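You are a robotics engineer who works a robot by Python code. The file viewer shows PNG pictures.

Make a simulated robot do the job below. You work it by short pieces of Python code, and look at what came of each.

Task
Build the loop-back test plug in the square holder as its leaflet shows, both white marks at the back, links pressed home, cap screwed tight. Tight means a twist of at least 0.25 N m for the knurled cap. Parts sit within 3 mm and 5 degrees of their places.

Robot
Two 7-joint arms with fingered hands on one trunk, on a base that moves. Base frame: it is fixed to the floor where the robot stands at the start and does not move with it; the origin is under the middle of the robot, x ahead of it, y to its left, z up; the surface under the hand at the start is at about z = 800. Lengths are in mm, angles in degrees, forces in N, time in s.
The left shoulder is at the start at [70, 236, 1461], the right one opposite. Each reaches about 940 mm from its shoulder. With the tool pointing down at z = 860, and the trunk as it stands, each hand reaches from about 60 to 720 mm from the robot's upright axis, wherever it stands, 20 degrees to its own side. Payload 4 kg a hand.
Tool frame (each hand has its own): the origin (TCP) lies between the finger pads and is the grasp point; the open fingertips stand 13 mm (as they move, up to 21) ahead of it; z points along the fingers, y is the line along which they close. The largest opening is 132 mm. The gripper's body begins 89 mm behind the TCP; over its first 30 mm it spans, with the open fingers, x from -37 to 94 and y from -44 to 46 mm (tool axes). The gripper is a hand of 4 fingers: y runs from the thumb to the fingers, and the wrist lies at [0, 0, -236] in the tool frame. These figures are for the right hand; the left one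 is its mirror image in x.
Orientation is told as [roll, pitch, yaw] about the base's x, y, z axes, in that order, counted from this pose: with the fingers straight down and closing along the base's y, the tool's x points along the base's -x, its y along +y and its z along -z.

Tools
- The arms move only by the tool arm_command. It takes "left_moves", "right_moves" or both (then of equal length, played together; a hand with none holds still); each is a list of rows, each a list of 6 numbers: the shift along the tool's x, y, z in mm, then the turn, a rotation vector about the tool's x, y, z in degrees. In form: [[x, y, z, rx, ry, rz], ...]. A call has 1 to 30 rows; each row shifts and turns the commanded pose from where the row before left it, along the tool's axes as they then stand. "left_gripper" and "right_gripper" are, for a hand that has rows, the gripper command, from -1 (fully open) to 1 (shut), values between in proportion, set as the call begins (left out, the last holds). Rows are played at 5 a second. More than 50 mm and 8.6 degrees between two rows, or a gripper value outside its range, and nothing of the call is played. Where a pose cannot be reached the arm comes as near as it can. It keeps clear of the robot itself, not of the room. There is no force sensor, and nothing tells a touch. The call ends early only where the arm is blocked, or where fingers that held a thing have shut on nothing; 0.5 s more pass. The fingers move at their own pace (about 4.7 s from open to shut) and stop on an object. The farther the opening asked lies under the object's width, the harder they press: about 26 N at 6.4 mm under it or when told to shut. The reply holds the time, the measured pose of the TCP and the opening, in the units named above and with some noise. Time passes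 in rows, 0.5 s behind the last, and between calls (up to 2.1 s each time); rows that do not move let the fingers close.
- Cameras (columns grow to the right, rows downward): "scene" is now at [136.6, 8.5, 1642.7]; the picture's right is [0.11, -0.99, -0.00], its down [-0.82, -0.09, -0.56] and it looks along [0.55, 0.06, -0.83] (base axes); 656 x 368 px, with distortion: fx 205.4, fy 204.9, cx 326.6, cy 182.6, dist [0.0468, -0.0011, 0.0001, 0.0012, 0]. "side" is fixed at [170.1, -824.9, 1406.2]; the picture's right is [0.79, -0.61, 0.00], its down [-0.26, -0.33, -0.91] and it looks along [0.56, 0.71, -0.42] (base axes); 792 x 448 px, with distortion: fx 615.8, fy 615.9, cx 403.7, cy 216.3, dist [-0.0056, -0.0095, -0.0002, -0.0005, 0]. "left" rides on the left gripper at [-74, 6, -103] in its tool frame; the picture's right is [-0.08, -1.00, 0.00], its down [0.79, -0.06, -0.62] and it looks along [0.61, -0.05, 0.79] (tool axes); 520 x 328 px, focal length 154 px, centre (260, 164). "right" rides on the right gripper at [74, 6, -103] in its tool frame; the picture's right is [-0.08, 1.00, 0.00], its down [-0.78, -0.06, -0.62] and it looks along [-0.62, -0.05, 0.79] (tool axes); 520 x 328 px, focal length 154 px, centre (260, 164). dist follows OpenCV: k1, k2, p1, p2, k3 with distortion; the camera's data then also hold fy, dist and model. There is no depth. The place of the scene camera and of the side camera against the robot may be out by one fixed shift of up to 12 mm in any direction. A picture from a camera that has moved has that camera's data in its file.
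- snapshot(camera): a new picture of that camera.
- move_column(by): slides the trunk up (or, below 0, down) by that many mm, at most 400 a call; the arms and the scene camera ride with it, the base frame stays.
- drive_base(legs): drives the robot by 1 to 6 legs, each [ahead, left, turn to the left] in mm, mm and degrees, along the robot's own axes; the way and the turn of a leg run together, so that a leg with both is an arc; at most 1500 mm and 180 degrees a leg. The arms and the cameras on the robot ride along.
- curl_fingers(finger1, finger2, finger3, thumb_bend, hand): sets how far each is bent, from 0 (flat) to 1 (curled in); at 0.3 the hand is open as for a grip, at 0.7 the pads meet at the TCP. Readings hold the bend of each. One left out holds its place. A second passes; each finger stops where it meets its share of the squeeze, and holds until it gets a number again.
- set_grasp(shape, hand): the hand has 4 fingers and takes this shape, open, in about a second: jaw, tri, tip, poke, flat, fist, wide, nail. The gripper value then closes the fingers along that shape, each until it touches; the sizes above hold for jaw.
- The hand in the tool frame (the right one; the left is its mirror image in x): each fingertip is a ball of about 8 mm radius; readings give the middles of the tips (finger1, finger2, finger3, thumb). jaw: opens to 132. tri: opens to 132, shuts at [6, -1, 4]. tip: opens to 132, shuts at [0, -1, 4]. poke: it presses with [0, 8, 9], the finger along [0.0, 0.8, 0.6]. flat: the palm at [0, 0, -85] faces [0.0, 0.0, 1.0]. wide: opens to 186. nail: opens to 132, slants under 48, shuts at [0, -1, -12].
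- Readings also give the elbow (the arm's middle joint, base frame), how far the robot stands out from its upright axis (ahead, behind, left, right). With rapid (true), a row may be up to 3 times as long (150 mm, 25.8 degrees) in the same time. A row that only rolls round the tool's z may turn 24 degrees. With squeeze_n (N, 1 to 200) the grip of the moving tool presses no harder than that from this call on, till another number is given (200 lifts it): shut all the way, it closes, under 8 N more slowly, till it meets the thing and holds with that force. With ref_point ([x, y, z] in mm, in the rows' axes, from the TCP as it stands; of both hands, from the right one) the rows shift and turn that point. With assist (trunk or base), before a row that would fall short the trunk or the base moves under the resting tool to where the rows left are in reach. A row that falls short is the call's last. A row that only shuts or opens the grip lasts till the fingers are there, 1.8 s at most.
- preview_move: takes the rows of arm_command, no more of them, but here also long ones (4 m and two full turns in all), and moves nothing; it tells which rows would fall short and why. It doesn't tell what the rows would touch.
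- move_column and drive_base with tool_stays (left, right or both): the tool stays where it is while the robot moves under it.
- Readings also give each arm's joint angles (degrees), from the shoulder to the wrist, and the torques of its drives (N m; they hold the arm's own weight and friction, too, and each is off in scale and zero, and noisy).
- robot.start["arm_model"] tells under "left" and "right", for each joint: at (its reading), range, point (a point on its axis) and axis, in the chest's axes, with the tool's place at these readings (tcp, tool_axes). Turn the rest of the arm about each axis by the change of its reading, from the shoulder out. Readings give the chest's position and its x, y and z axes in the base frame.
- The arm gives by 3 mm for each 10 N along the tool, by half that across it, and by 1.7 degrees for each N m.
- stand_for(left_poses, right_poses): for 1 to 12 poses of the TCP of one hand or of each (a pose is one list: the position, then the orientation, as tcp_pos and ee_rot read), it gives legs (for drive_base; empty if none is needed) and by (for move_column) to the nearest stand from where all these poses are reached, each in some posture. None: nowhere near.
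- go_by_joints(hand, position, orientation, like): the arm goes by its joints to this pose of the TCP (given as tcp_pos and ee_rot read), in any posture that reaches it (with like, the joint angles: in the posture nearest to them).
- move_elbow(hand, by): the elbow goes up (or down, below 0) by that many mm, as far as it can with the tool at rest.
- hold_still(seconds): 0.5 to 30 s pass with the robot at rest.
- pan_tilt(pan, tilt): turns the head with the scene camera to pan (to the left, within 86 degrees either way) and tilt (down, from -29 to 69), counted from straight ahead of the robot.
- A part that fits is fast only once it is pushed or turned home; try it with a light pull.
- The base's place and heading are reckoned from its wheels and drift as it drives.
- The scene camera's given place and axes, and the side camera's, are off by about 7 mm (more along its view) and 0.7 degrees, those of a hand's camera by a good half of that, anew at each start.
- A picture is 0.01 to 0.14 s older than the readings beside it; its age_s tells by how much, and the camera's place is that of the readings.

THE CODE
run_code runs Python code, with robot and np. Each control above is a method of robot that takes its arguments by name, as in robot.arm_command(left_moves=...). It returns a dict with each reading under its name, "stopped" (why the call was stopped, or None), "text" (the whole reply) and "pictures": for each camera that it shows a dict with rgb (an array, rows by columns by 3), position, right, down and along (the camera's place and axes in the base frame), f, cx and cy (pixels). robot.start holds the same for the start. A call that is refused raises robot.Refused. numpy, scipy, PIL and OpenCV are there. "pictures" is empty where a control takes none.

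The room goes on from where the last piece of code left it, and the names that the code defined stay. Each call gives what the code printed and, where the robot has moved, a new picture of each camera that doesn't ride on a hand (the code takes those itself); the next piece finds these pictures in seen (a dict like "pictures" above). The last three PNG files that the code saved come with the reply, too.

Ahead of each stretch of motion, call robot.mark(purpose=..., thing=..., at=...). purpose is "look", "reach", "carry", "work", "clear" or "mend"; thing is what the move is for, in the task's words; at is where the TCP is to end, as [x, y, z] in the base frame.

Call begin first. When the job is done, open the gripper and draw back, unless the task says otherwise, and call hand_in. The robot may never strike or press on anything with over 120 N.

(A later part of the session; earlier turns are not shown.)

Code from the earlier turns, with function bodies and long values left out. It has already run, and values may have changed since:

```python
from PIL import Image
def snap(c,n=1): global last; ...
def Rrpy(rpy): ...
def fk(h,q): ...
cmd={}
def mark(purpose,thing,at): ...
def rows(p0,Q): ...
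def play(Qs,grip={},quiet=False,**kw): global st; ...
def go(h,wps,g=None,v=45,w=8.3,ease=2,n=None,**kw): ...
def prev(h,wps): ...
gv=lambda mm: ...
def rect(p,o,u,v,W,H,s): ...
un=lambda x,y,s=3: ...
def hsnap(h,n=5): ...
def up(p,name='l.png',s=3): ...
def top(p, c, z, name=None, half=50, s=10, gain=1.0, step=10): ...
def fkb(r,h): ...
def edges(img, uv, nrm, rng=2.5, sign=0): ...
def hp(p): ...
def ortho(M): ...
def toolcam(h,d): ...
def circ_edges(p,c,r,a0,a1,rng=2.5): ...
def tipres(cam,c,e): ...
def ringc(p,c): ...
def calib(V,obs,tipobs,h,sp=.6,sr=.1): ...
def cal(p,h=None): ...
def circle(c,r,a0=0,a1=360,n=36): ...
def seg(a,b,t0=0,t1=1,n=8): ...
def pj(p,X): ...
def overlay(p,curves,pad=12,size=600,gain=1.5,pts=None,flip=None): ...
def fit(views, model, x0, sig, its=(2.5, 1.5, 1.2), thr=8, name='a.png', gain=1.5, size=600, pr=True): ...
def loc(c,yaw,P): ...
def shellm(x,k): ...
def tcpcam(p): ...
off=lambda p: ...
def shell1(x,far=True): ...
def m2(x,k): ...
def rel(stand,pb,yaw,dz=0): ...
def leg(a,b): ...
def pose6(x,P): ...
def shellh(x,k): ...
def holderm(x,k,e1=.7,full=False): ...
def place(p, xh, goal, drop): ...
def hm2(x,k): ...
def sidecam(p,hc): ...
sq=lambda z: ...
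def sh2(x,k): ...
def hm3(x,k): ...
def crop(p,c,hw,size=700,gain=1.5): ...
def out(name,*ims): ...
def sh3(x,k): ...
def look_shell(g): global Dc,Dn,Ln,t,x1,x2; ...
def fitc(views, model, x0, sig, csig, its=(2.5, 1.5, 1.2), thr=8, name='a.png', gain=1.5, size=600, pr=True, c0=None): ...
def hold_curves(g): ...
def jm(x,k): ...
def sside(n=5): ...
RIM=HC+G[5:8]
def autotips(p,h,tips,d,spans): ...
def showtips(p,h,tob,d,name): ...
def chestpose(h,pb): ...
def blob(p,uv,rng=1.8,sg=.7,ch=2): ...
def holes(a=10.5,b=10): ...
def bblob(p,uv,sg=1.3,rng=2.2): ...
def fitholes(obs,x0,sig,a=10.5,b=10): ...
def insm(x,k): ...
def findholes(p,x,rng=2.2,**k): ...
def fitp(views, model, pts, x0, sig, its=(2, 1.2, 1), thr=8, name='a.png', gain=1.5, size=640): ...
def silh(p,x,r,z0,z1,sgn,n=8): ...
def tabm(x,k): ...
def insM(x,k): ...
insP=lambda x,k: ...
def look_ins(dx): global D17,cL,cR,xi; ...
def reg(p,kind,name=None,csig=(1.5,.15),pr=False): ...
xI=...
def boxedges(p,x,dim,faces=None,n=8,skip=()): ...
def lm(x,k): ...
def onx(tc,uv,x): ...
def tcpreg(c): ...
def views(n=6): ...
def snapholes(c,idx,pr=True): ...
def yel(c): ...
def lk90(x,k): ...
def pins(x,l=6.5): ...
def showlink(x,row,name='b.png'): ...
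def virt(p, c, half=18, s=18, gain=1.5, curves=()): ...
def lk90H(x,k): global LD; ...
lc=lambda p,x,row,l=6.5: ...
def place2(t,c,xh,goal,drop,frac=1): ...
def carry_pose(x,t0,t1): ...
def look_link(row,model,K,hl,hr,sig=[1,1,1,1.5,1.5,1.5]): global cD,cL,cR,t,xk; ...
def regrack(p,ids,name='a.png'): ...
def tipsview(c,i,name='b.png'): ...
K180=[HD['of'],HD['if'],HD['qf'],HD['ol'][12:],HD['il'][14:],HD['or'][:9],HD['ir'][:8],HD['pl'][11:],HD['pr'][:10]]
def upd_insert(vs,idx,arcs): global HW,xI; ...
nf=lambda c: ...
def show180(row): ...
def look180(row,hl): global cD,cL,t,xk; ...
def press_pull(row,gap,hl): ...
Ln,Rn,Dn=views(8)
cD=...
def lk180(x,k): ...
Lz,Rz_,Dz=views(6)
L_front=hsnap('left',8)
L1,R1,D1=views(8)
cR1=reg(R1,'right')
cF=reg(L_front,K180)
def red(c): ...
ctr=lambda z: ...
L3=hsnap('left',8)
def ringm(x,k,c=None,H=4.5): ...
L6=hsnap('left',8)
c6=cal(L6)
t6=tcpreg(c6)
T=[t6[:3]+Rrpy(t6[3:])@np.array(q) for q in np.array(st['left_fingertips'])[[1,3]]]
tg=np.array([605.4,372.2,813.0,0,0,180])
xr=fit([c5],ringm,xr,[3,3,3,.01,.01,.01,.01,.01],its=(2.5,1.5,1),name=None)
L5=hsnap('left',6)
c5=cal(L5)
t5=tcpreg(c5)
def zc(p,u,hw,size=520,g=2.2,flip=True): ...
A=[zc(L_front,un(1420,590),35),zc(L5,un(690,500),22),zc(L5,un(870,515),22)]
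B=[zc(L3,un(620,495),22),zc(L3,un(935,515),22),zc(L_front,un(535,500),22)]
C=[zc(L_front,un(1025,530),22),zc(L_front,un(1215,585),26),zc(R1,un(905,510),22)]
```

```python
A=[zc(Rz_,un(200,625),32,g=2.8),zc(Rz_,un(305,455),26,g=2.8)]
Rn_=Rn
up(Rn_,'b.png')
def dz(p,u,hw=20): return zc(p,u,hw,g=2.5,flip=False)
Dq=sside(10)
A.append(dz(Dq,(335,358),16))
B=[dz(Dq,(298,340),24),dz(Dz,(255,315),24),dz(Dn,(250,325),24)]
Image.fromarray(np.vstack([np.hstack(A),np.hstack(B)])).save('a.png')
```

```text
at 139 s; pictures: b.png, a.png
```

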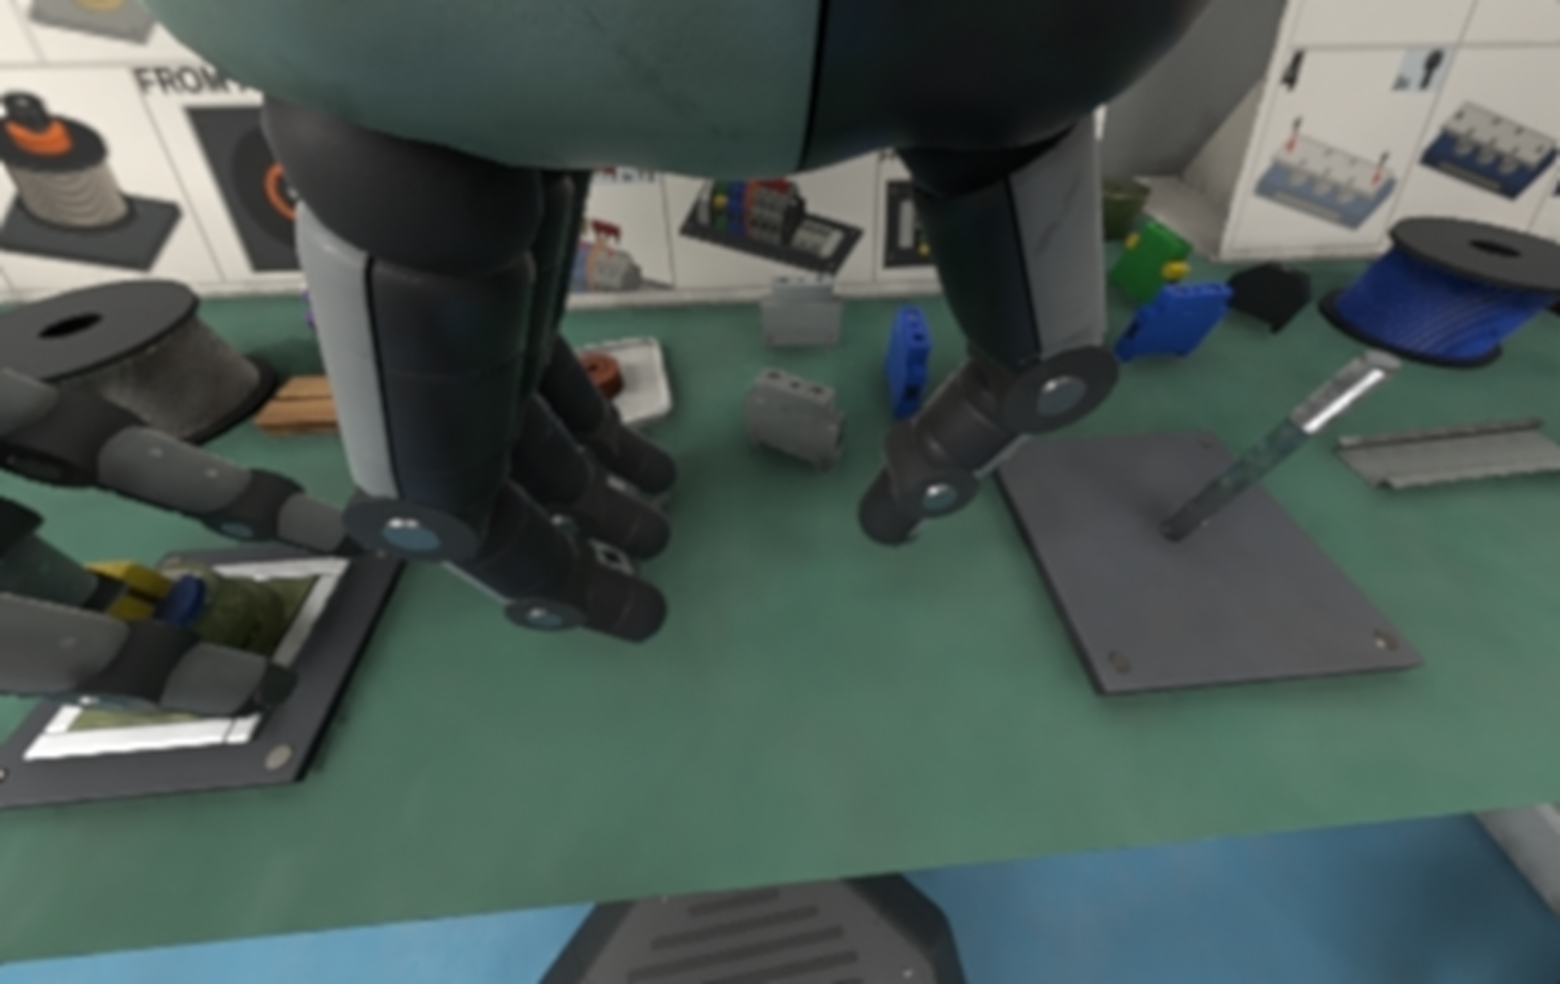

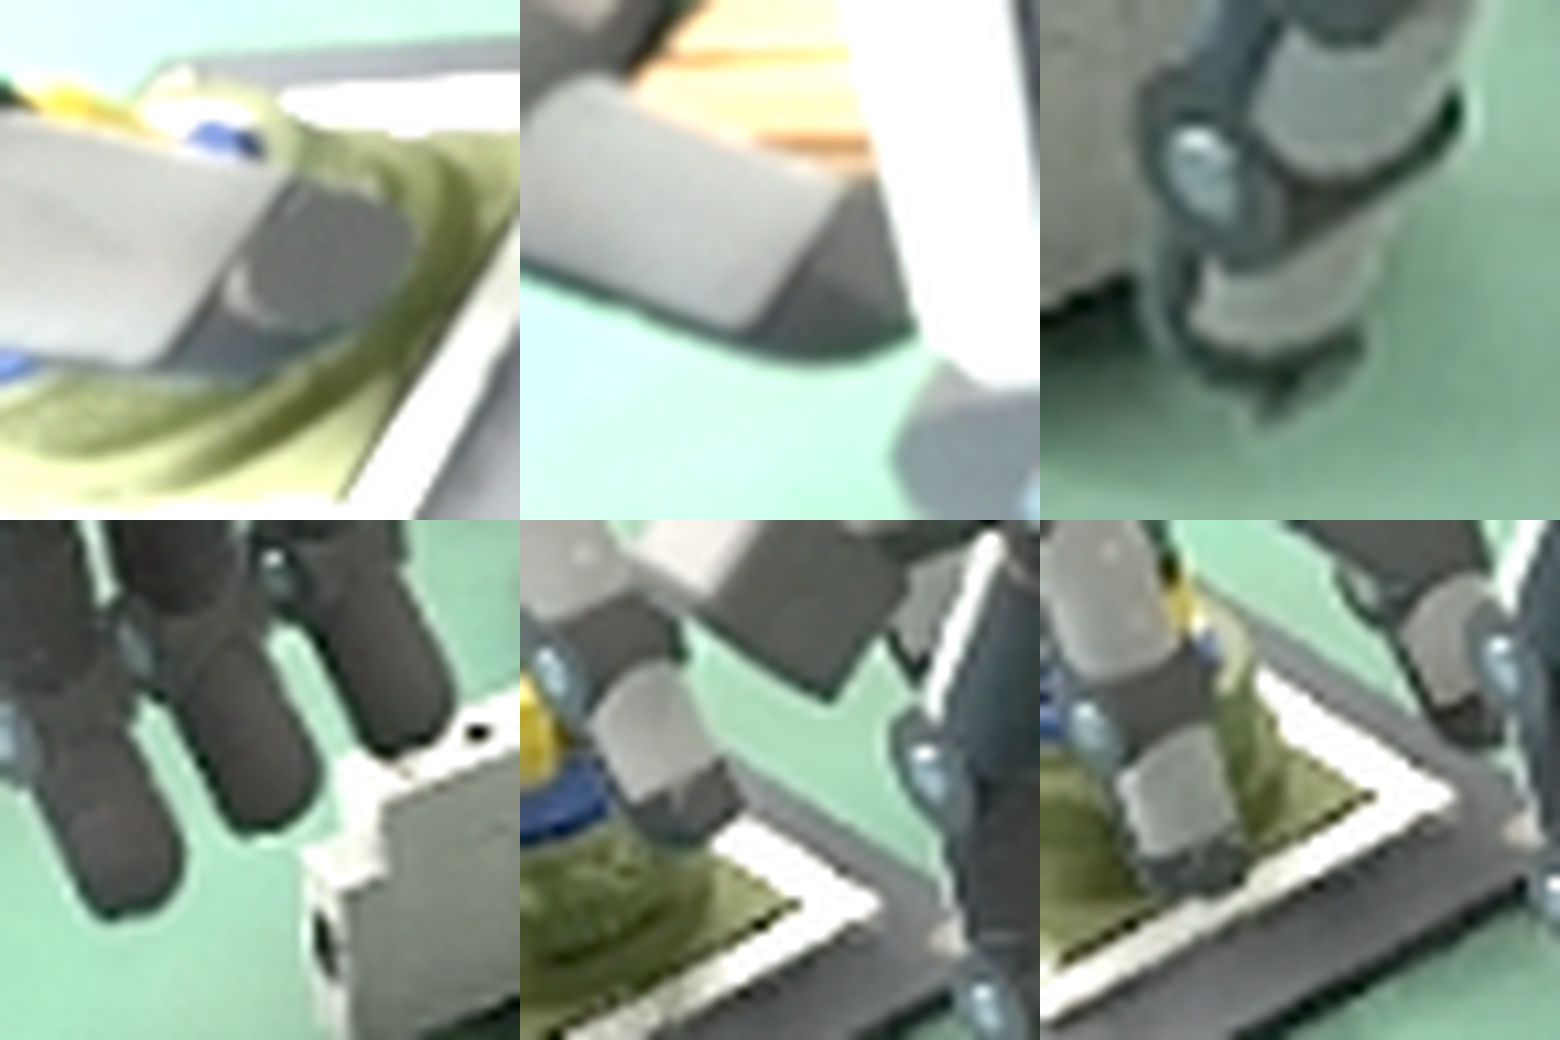

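```python
xr=fit([c5],ringm,xr,[3,3,3,.01,.01,.01,.01,.01],its=(2.5,1.5,1),name=None);print(xr[:3]-t5[:3])
mark('mend','O-ring',np.array([605.5,374.5,801]))
st=robot.set_grasp(shape='nail',hand='left')
tg=np.array([cmd['left'][0]+xr[0]-t5[0]+.3,cmd['left'][1]+xr[1]-t5[1]-.8,812,.3,0,180])
go('left',[tg],g=gv(57),n=13,squeeze_n=14)
def ringlook(name='c.png'):
    global L6,c6,t6,xr,T
    L6=hsnap('left',8);c6=cal(L6);t6=tcpreg(c6);print(t6)
    xr=fit([c6],ringm,xr,[3,3,3,.01,.01,.01,.01,.01],its=(2.5,1.5,1),name=None)
    T=[t6[:3]+Rrpy(t6[3:])@np.array(q) for q in np.array(last['left_fingertips'])[[1,3]]];print('tips-ring',T-xr[:3],np.mean(T,0)-xr[:3],'ring-tcp',xr[:3]-t6[:3])
    out(name,virt(c6,np.mean(T,0),half=60,s=8,gain=1.6))
ringlook()
```

```text
fit [606.13 376.27 804.54  -0.     0.    -0.    27.24  23.57] rms px 0.24
[  0.3    4.34 -24.34]
t 144.7 stopped: None base [202.5, -208.5, 15.5] chest [209.0, -205.4, 1320.3]
left tcp(bench) [607.38 374.28 812.3 ] [   0.4    0.  -179.9] cmd [606.67 374.21 812.     0.3    0.   180.  ] gap 56.6 
   q [77.8, 63.1, -111.9, 63.3, -57.7, 9.3, -0.3] tau [13.91, 5.68, 4.89, -1.91, 0.0, 0.0, 0.03] elbow [ 370.  305. 1271.] 
   tips [[-22.8, 102.7, -11.8], [-0.7, 36.1, -4.7], [23.4, 99.4, -9.3], [-0.6, -38.8, -6.4]] [0.01, 0.55, 0.04, 0.42]
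[605.55 374.41 812.01   0.31  -0.12 180.13]
fit [604.29 375.6  803.99  -0.     0.    -0.    27.24  23.57] rms px 0.23
Traceback (most recent call last):
  File "code96", line 12, in <module>
    ringlook()
    ~~~~~~~~^^
  File "code96", line 10, in ringlook
    T=[t6[:3]+Rrpy(t6[3:])@np.array(q) for q in np.array(last['left_fingertips'])[[1,3]]];print('tips-ring',T-xr[:3],np.mean(T,0)-xr[:3],'ring-tcp',xr[:3]-t6[:3])
                                                         ~~~~^^^^^^^^^^^^^^^^^^^
KeyError: 'left_fingertips'
at 145 s; pictures: scene, side
```

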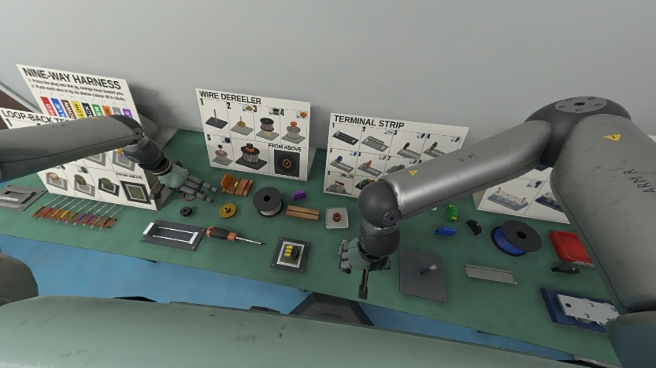

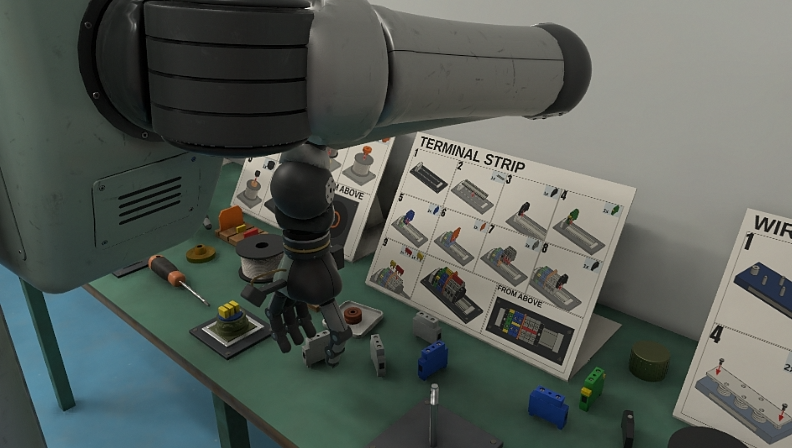

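```python
def ringlook(name='c.png',sig=[3,3,3,.01,.01,.01,.01,.01]):
    global L6,c6,t6,xr,T
    L6=hsnap('left',8);c6=cal(L6);t6=tcpreg(c6);print(t6)
    xr=fit([c6],ringm,xr,sig,its=(2.5,1.5,1),name=None)
    T=[t6[:3]+Rrpy(t6[3:])@np.array(q) for q in np.array(st['left_fingertips'])[[1,3]]];print('tips-ring',T-xr[:3],np.mean(T,0)-xr[:3],'ring-tcp',xr[:3]-t6[:3])
    out(name,virt(c6,np.mean(T,0),half=60,s=8,gain=1.6))
ringlook()
```

```text
[605.55 374.41 812.01   0.31  -0.12 180.13]
fit [604.25 375.59 804.07  -0.     0.    -0.    27.24  23.57] rms px 0.23
tips-ring [[  0.69 -37.26  12.84]
 [  0.63  37.65  14.14]] [ 0.66  0.2  13.49] ring-tcp [-1.3   1.18 -7.94]
at 145 s; pictures: c.png
```

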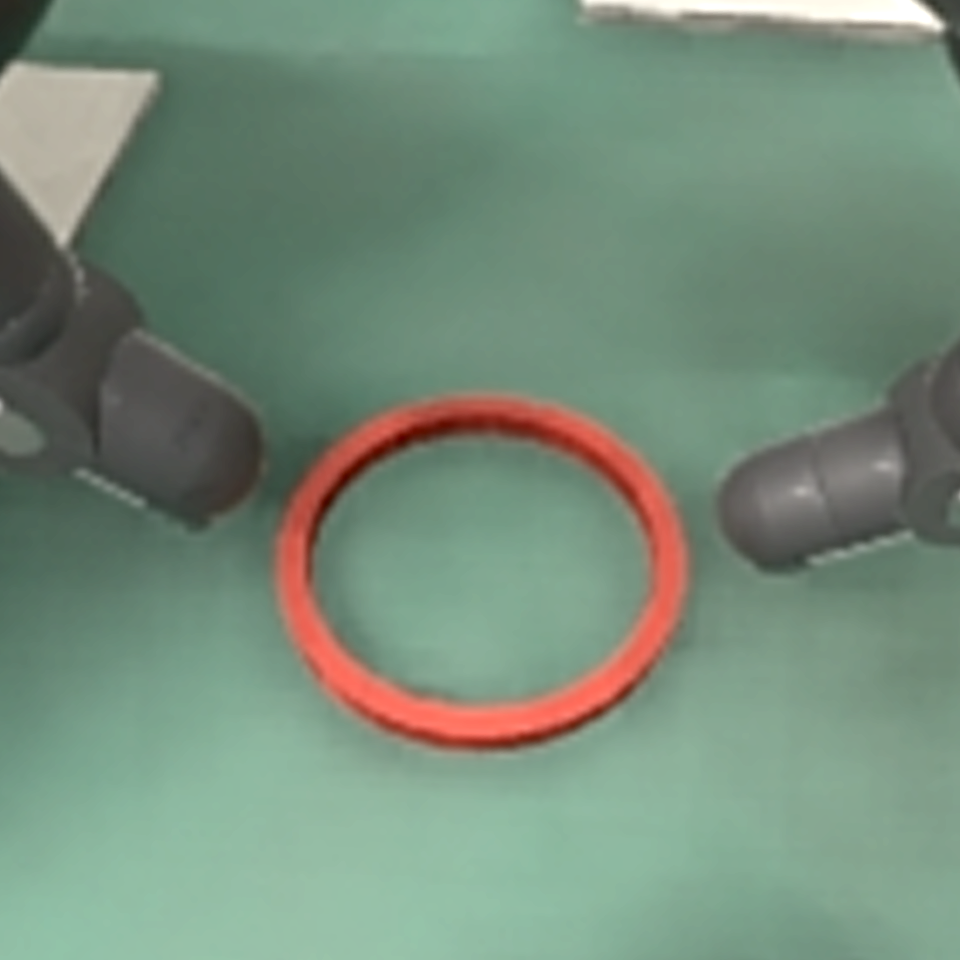

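```python
tg=cmd['left']+[-.5,-.1,-13.6,0,0,0]
go('left',[tg],g=gv(53.5),v=5)
ringlook('b.png')
play({'left':np.array([tg])},{'left':1},squeeze_n=5)
ringlook('c.png')
```

```text
t 146.1 stopped: None base [202.5, -208.5, 15.5] chest [208.3, -206.6, 1321.0]
left tcp(bench) [606.82 375.61 800.5 ] [   0.3    0.1 -179.9] cmd [606.17 374.11 798.4    0.3    0.   180.  ] gap 51.9 
   q [76.0, 62.1, -111.9, 61.6, -56.1, 9.8, -0.4] tau [12.44, 6.32, 3.72, -1.16, -0.26, -0.1, 0.01] elbow [ 371.  301. 1264.] 
   tips [[-22.4, 99.7, -8.6], [-0.1, 34.2, -8.1], [23.4, 99.4, -9.3], [0.6, -35.0, -10.4]] [0.04, 0.57, 0.03, 0.42]
[604.61 374.76 801.16   0.21   0.06 180.06]
fit [603.51 375.43 804.49  -0.     0.    -0.    27.24  23.57] rms px 0.18
tips-ring [[  1.03 -34.84   4.89]
 [  1.65  34.37   6.94]] [ 1.34 -0.23  5.91] ring-tcp [-1.1   0.67  3.34]
t 147.2 stopped: None base [202.5, -208.5, 15.5] chest [208.4, -206.1, 1321.0]
left tcp(bench) [606.62 375.65 800.2 ] [   0.5    0.1 -179.8] cmd [606.17 374.11 798.4    0.3    0.   180.  ] gap 46.6 
   q [75.9, 62.1, -111.9, 61.4, -56.1, 10.1, -0.5] tau [12.93, 6.79, 3.64, -2.07, -0.16, -0.2, -0.02] elbow [ 371.  304. 1263.] 
   tips [[-23.1, 95.8, -6.1], [-0.2, 29.9, -10.6], [22.6, 96.4, -5.9], [-0.6, -33.2, -11.9]] [0.08, 0.61, 0.08, 0.42]
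[605.92 374.98 799.09   0.54   0.03 180.11]
fit [605.39 376.24 803.6   -0.     0.    -0.    27.24  23.57] rms px 0.20
tips-ring [[  0.38 -31.06   6.37]
 [ -0.14  32.05   7.07]] [0.12 0.49 6.72] ring-tcp [-0.53  1.26  4.51]
at 147 s; pictures: scene, side, b.png, c.png
```

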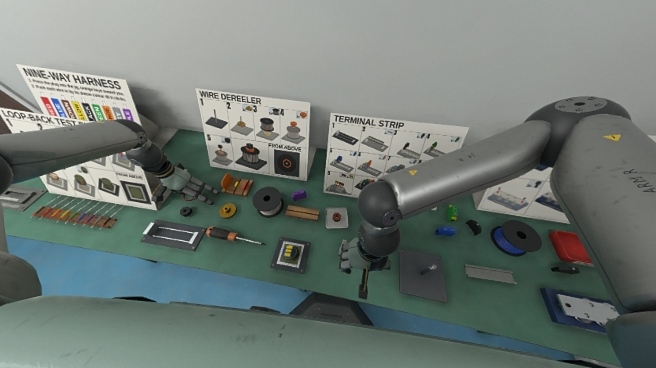

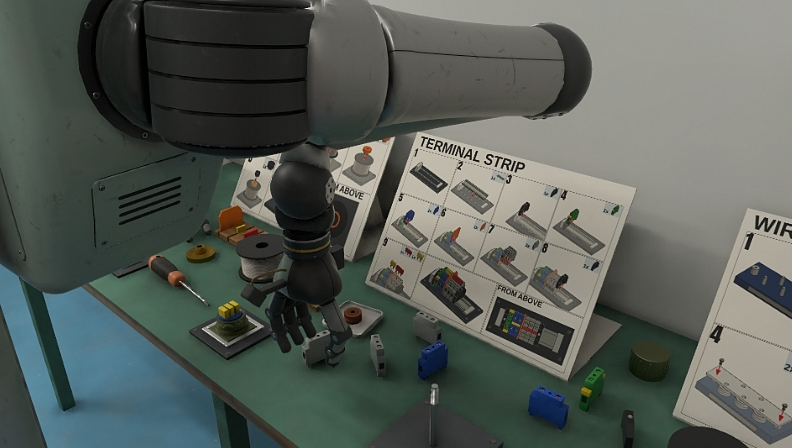

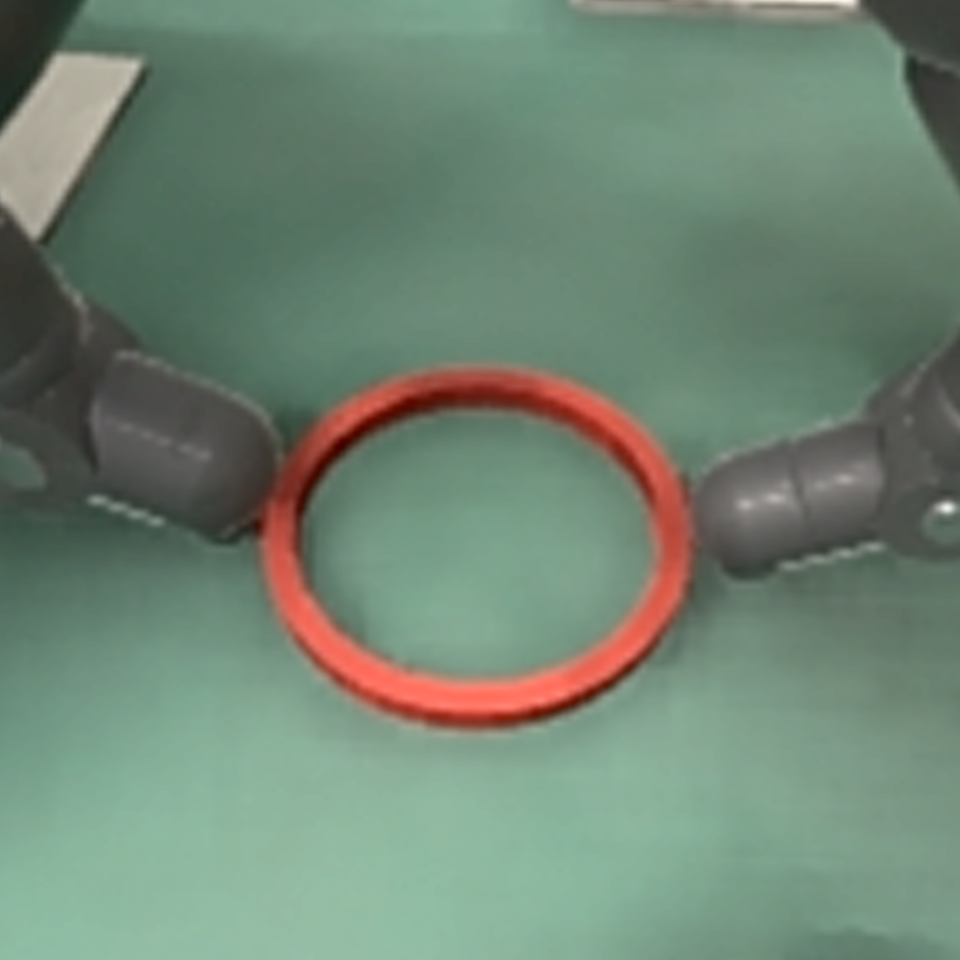

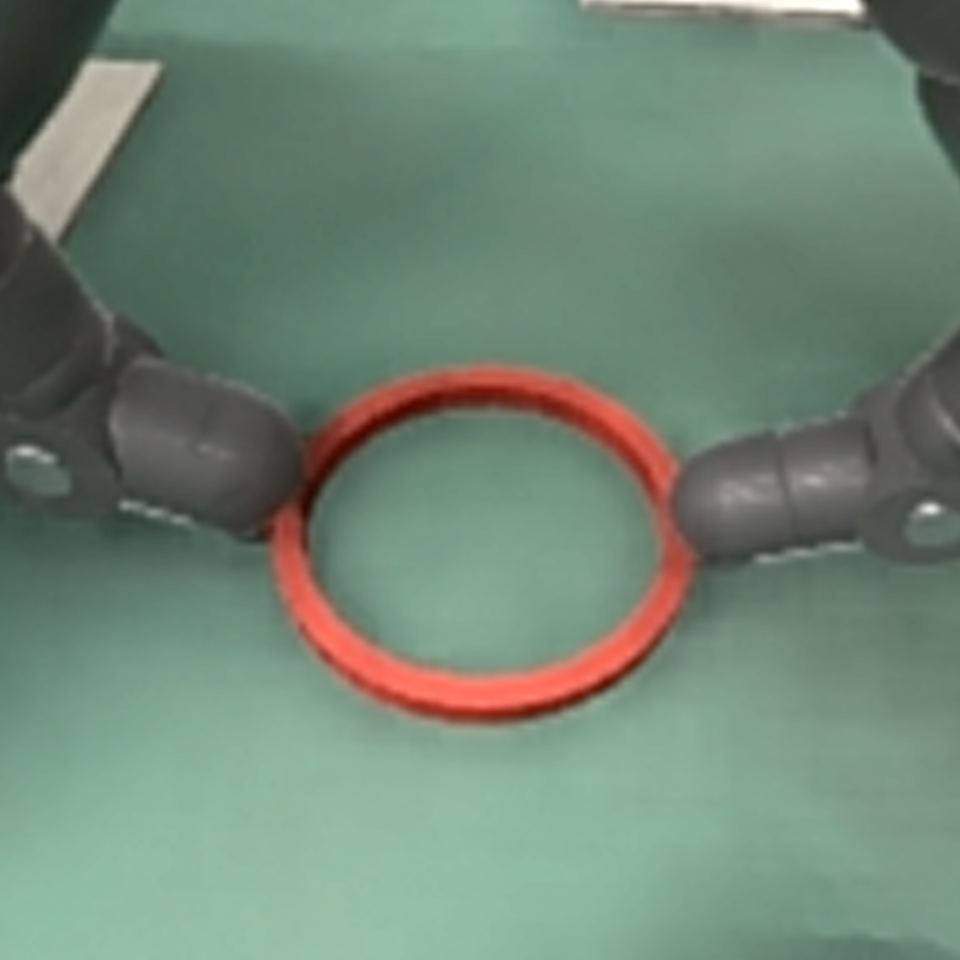

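```python
mark('carry','O-ring',np.array([454.5,-72,820]))
play({'left':np.array([tg+[0,0,z,0,0,0] for z in (3,9,17,23)])})
xr[2]+=21 if st['left_finger_gap']>40 else 0
ringlook('c.png',sig=[3,3,3,5,5,.01,.01,.01])
```

```text
t 148.3 stopped: None base [202.5, -208.5, 15.5] chest [209.3, -204.7, 1321.7]
left tcp(bench) [606.67 374.83 821.4 ] [   0.2   -0.1 -179.9] cmd [606.17 374.11 821.4    0.3    0.   180.  ] gap 47.2 
   q [78.6, 64.1, -111.2, 64.2, -59.0, 8.7, -0.7] tau [14.15, 5.15, 4.58, -1.86, -0.16, 0.08, -0.05] elbow [ 363.  306. 1269.] 
   tips [[-23.2, 91.4, -3.0], [-0.2, 29.9, -10.6], [23.5, 86.4, 0.7], [0.0, -32.8, -11.7]] [0.12, 0.6, 0.18, 0.42]
[604.23 375.47 821.16   0.37  -0.08 180.11]
fit [603.68 375.99 825.41   0.43   0.83  -0.    27.24  23.57] rms px 0.20
tips-ring [[  0.43 -30.35   6.54]
 [  0.51  32.36   7.23]] [0.47 1.   6.89] ring-tcp [-0.55  0.52  4.25]
at 148 s; pictures: scene, side, c.png
```

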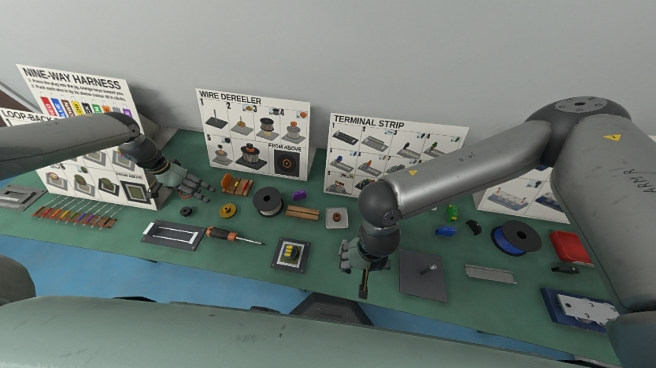

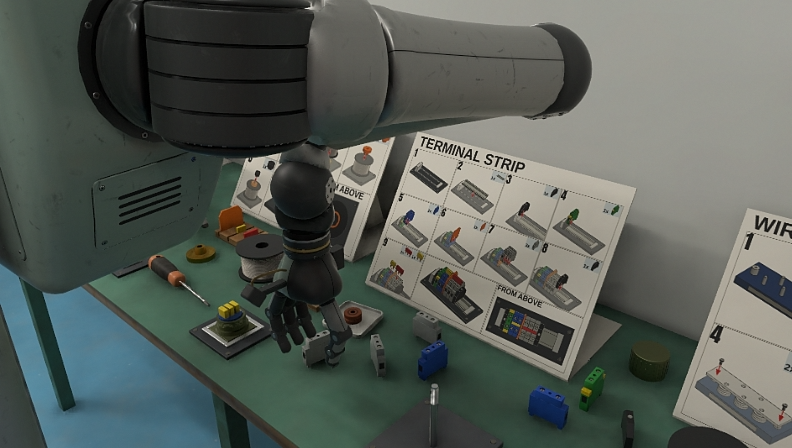

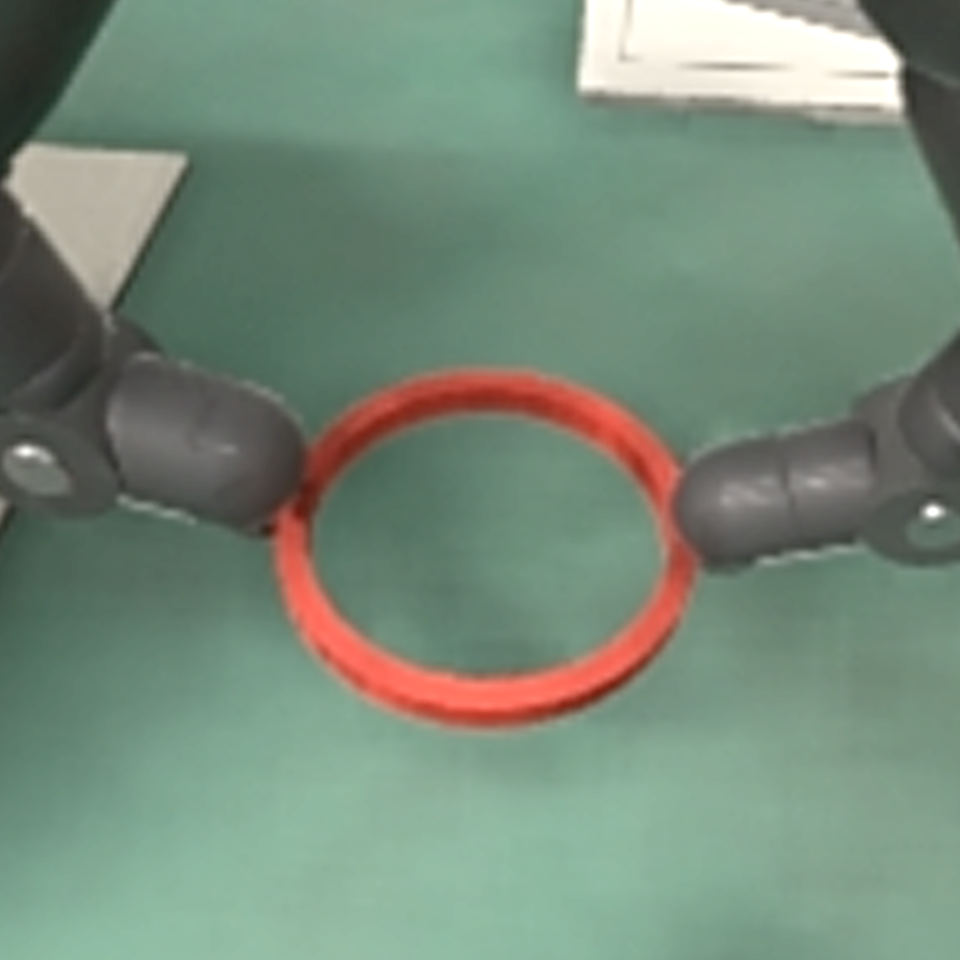

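```python
go('left',[(595,368,855,.3,0,180),(545,290,876,.3,0,180),(465,20,878,.3,0,180),(454.8,-68,872,.3,0,180),(454.8,-70.7,860,.3,0,180),(454.8,-70.7,846,.3,0,180)],v=32,ease=3)
Ln,Rn,Dn=views(8)
cL=reg(Ln,K180);t=tcpreg(cL);print(t-cmd['left'])
up(Ln,'a.png')
pt=xI[:3]
out('c.png',*[virt(p,pt,half=42,s=9,gain=1.5) for p in (cL,Dn)])
```

```text
t 152.8 stopped: None base [202.4, -208.4, 15.5] chest [209.4, -206.3, 1321.6]
left tcp(bench) [456.28 -69.74 847.8 ] [   0.2   -0.1 -179.9] cmd [454.8 -70.7 846.    0.3   0.  180. ] gap 47.2 
   q [81.1, 34.7, -117.8, 130.1, -68.1, -26.5, 87.8] tau [12.89, 1.6, 4.38, 2.27, 0.06, -0.12, -0.02] elbow [ 495.  195. 1261.] 
   tips [[-23.2, 91.4, -3.0], [-0.2, 29.9, -10.6], [23.5, 86.4, 0.7], [0.0, -32.8, -11.7]] [0.12, 0.6, 0.18, 0.42]
[-0.75 -0.04  0.49 -0.12  0.01  0.07]
at 153 s; pictures: scene, side, a.png, c.png
```

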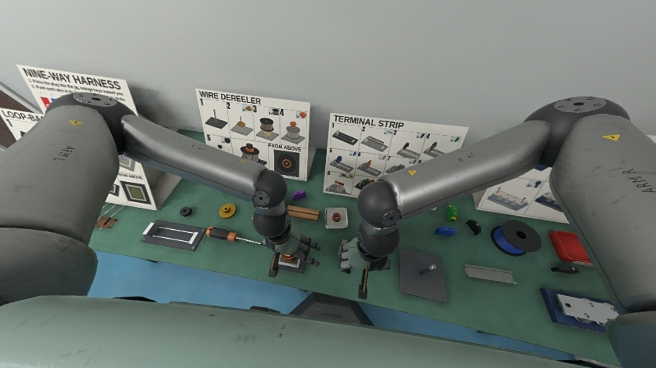

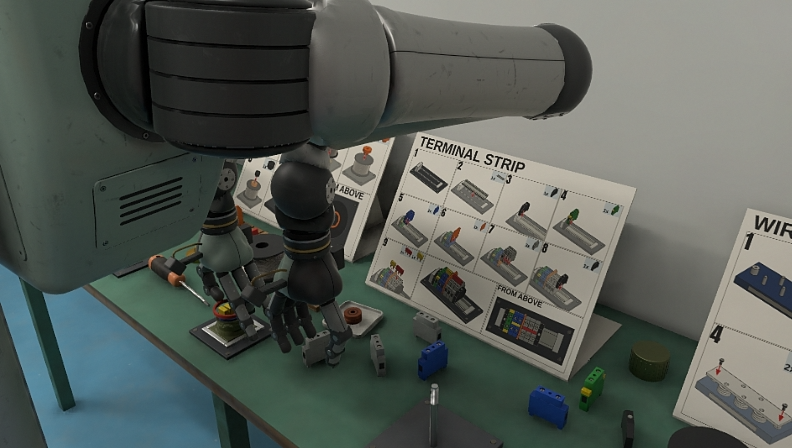

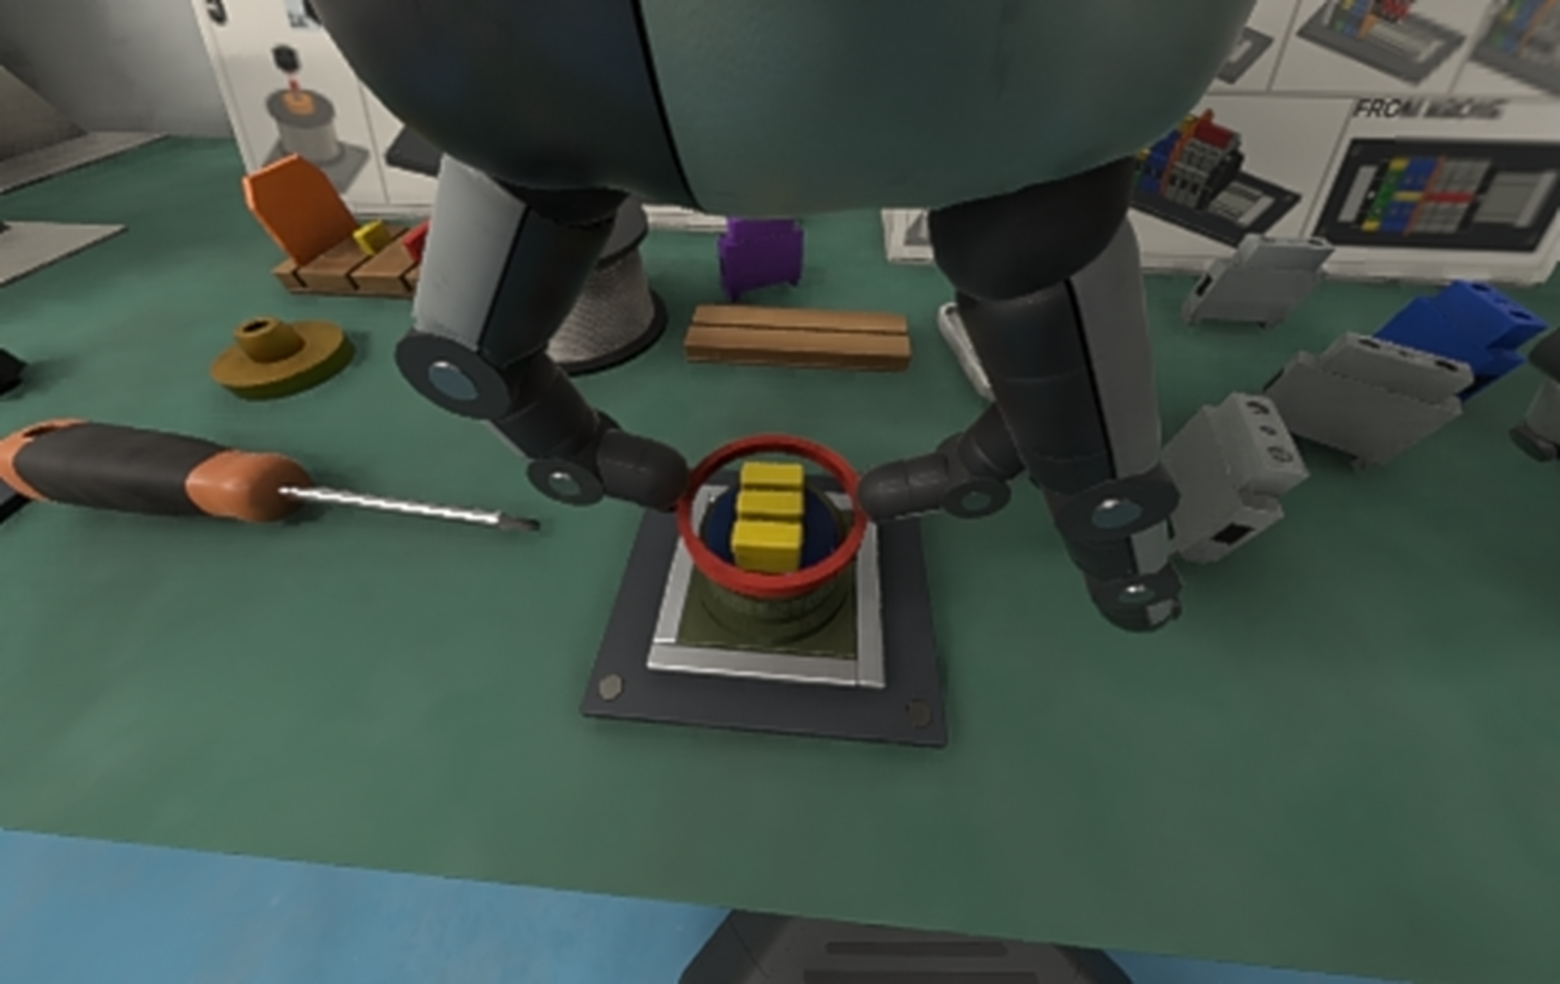

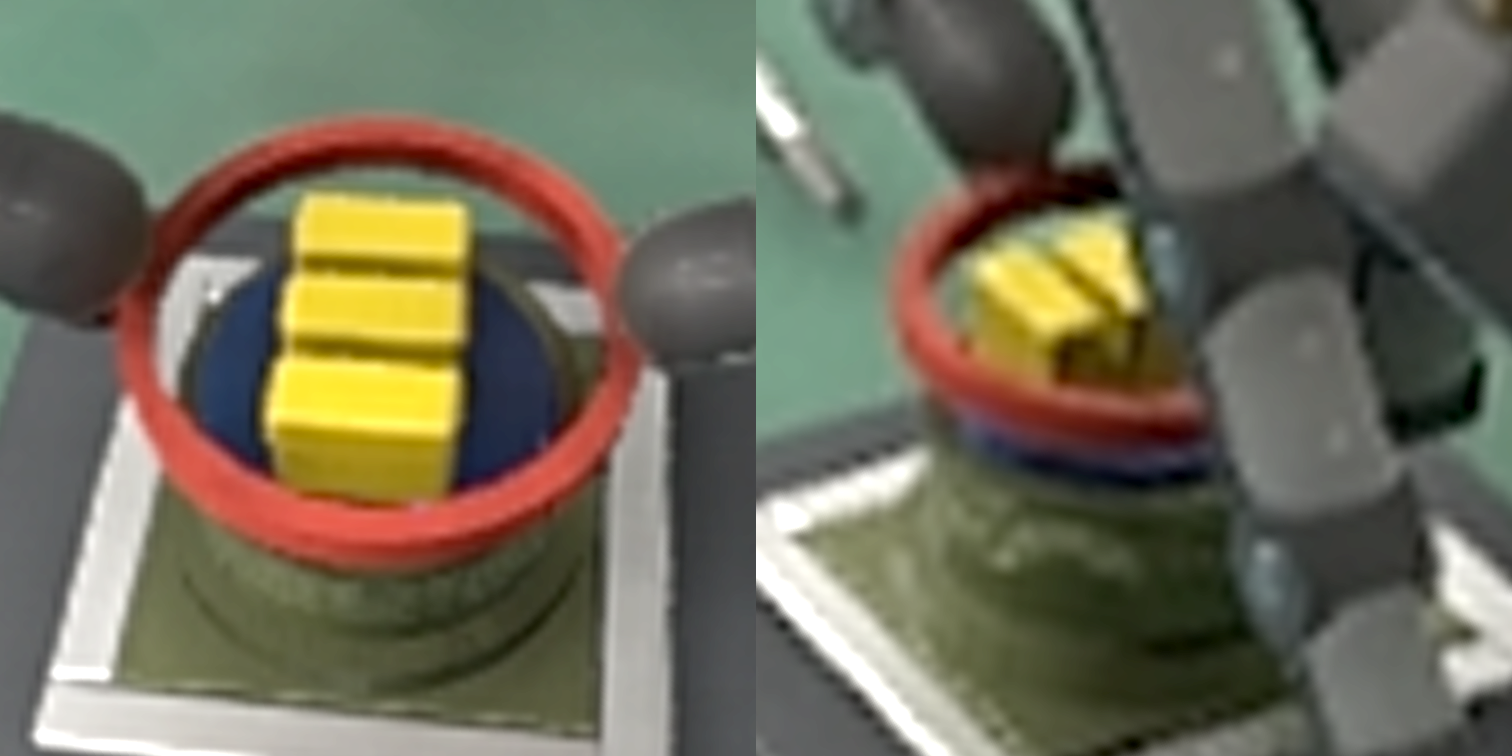

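```python
def redf(c):
    c=dict(c);f=c['rgb'].astype(float);v=200*(f[...,0]-f[...,1])/(f.sum(-1)/3+25)*.5
    c['feat']=np.dstack([v,v*.5,f.mean(-1)*.35]);return c
cD0=nf(cD);cD0['rgb']=D1['rgb']
xs=fit([cF,cR1,cD0],lambda x,k:[circle(x[:3],x[3],*a,14) for a in [((25,80),(-80,-25)),((100,170),(-35,25)),((100,150),(-30,10))][k]]+[circle(x[:3],x[3],*[(130,230),(200,320),(180,300)][k],14)],np.r_[RIM[:3],23.1],[2,2,.5,1],its=(1.5,1,1),name='a.png',size=520)
cDn=nf(cD);cDn['rgb']=Dn['rgb']
def ring2(x,k,H=4.5):
    P=lambda r,z,a0,a1,n:pose6(x[:6],circle((0,0,z),r,a0,a1,n));H=x[8]
    if k==0: return [P(x[6],0,-60,60,20),P(x[7],0,100,260,24),P(x[6],-H,130,230,14),P(x[7],-H,-50,50,14),P(x[6],0,100,115,4),P(x[6],0,245,260,4)]
    return [P(x[6],0,110,148,8),P(x[6],-H,155,260,16),P(x[7],0,160,260,14)]
xR=fit([redf(cL),redf(cDn)],ring2,np.r_[t[:3]+[-.5,.5,4.25],0,0,0,27.24,23.57,4.5],[3,3,3,4,4,.01,.4,.4,.4],its=(2,1.5,1),name='b.png',size=700,thr=5)
print(xR[:3]-xs[:3],xR[:3]-t[:3])
xR2=fit([cL,cDn],ring2,xR,[3,3,3,4,4,.01,.4,.4,.4],its=(1,1),name='c.png',size=700,thr=5)
print(xR2[:3]-xs[:3])
```

```text
fit [453.23 -69.4  834.46  23.02] rms px 0.26
fit [455.78 -69.24 846.7   -0.22   1.34  -0.    28.79  23.61   1.68] rms px 0.34
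[ 2.55  0.16 12.24] [1.73 1.5  0.21]
fit [455.   -70.11 847.8    0.57   0.17  -0.    27.92  23.67   3.62] rms px 0.31
[ 1.77 -0.72 13.34]
at 153 s; pictures: a.png, b.png, c.png
```

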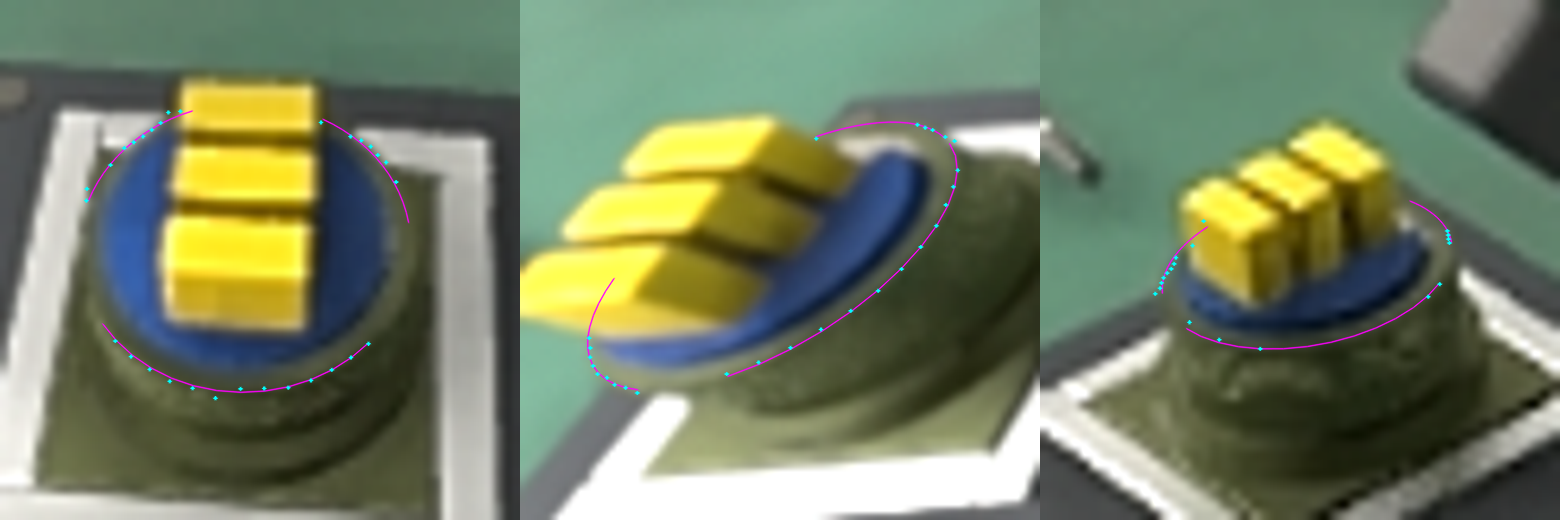

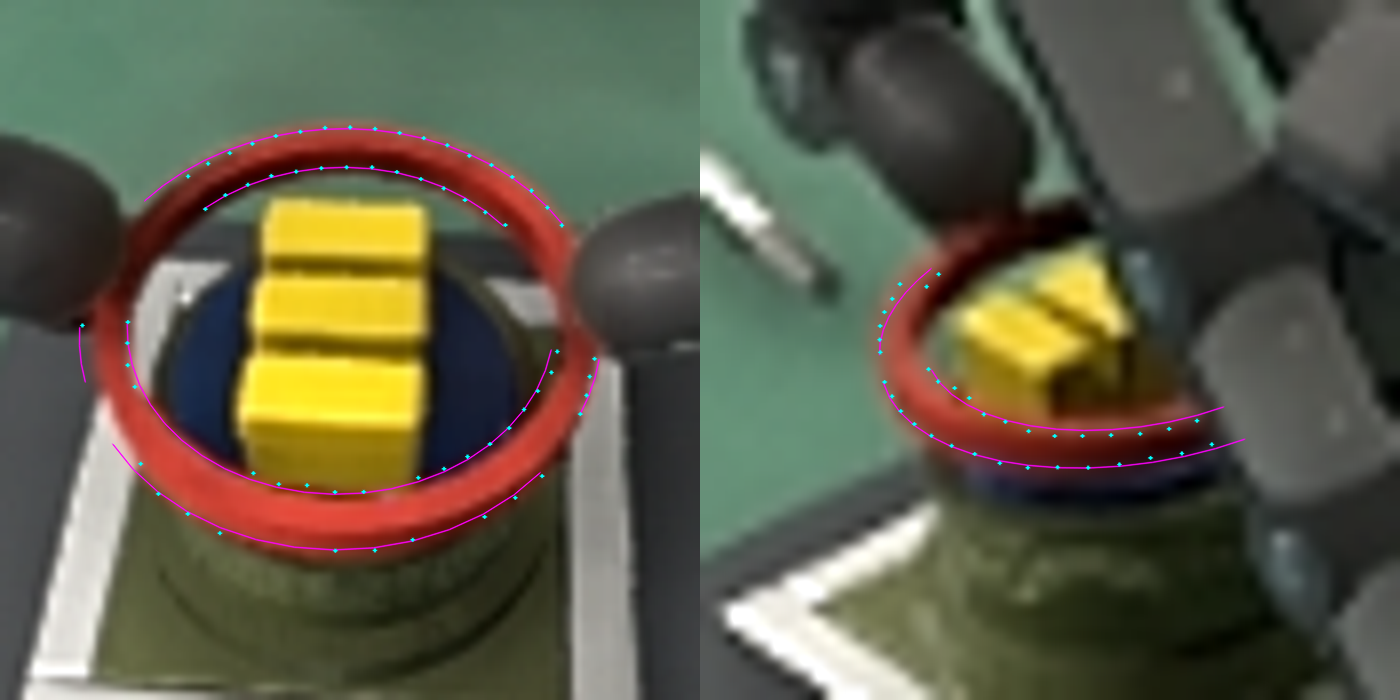

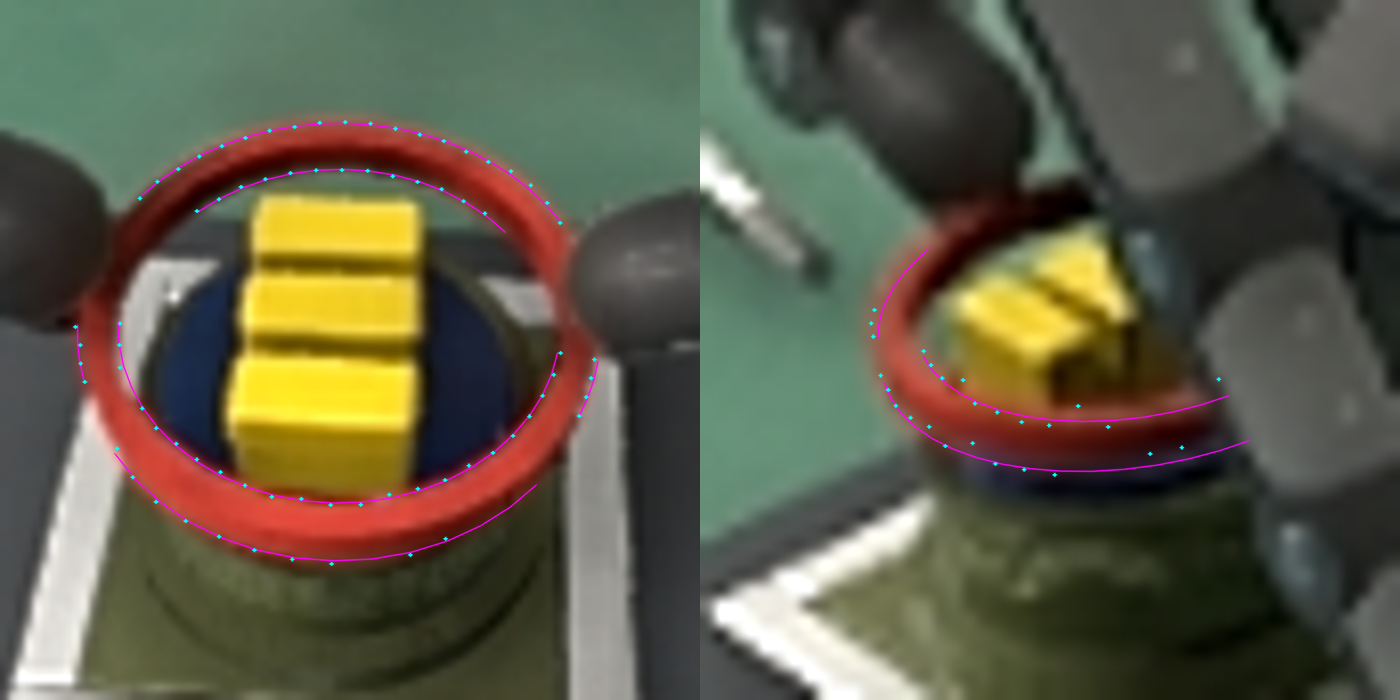

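```python
def ringfit():
    global xR
    xR=fit([cL],ring2,np.r_[t[:3]+[-.5,.5,4.25],0,0,0,27.24,23.57,4.5],[3,3,3,4,4,.01,.01,.3,.4],its=(1.2,1,1),name=None)
    print('ring-tcp',xR[:3]-t[:3])
    P=lambda r,z:pose6(xR[:6],circle((0,0,z),r,0,360,60))
    cv=[P(xR[6],0),P(xR[7],0),P(xR[6],-xR[8]),circle(xs[:3],23,0,360,60)]
    Image.fromarray(np.vstack([np.hstack([virt(p,xI[:3],half=38,s=10,gain=1.8,curves=k) for p in (cL,cDn)]) for k in ([],cv)])).save('c.png')
ringfit()
xi2=fit([cF,cR1,cD0,cL],lambda x,k:[circle(x[:3],19.45,*a,14) for a in [((50,180),(180,310)),((110,200),(200,330)),((110,200),(200,330)),((50,110),(-110,-50))][k]],xI[:3],[2,2,.5],its=(1.2,1,1),name='a.png',size=400,thr=5)
xi3=fit([cL],lambda x,k:[circle(x[:3],x[3],*a,14) for a in ((50,110),(-110,-50))],np.r_[xi2,19.45],[2,2,.01,.5],its=(1.2,1,1),name='b.png',size=600,thr=3,gain=3)
```

```text
fit [453.39 -70.24 850.13   0.36   0.15  -0.    27.24  23.29   3.9 ] rms px 0.25
ring-tcp [-0.66  0.5   3.64]
fit [452.52 -69.62 837.58] rms px 0.35
fit [451.06 -69.73 837.58  20.17] rms px 0.26
at 153 s; pictures: c.png, a.png, b.png
```

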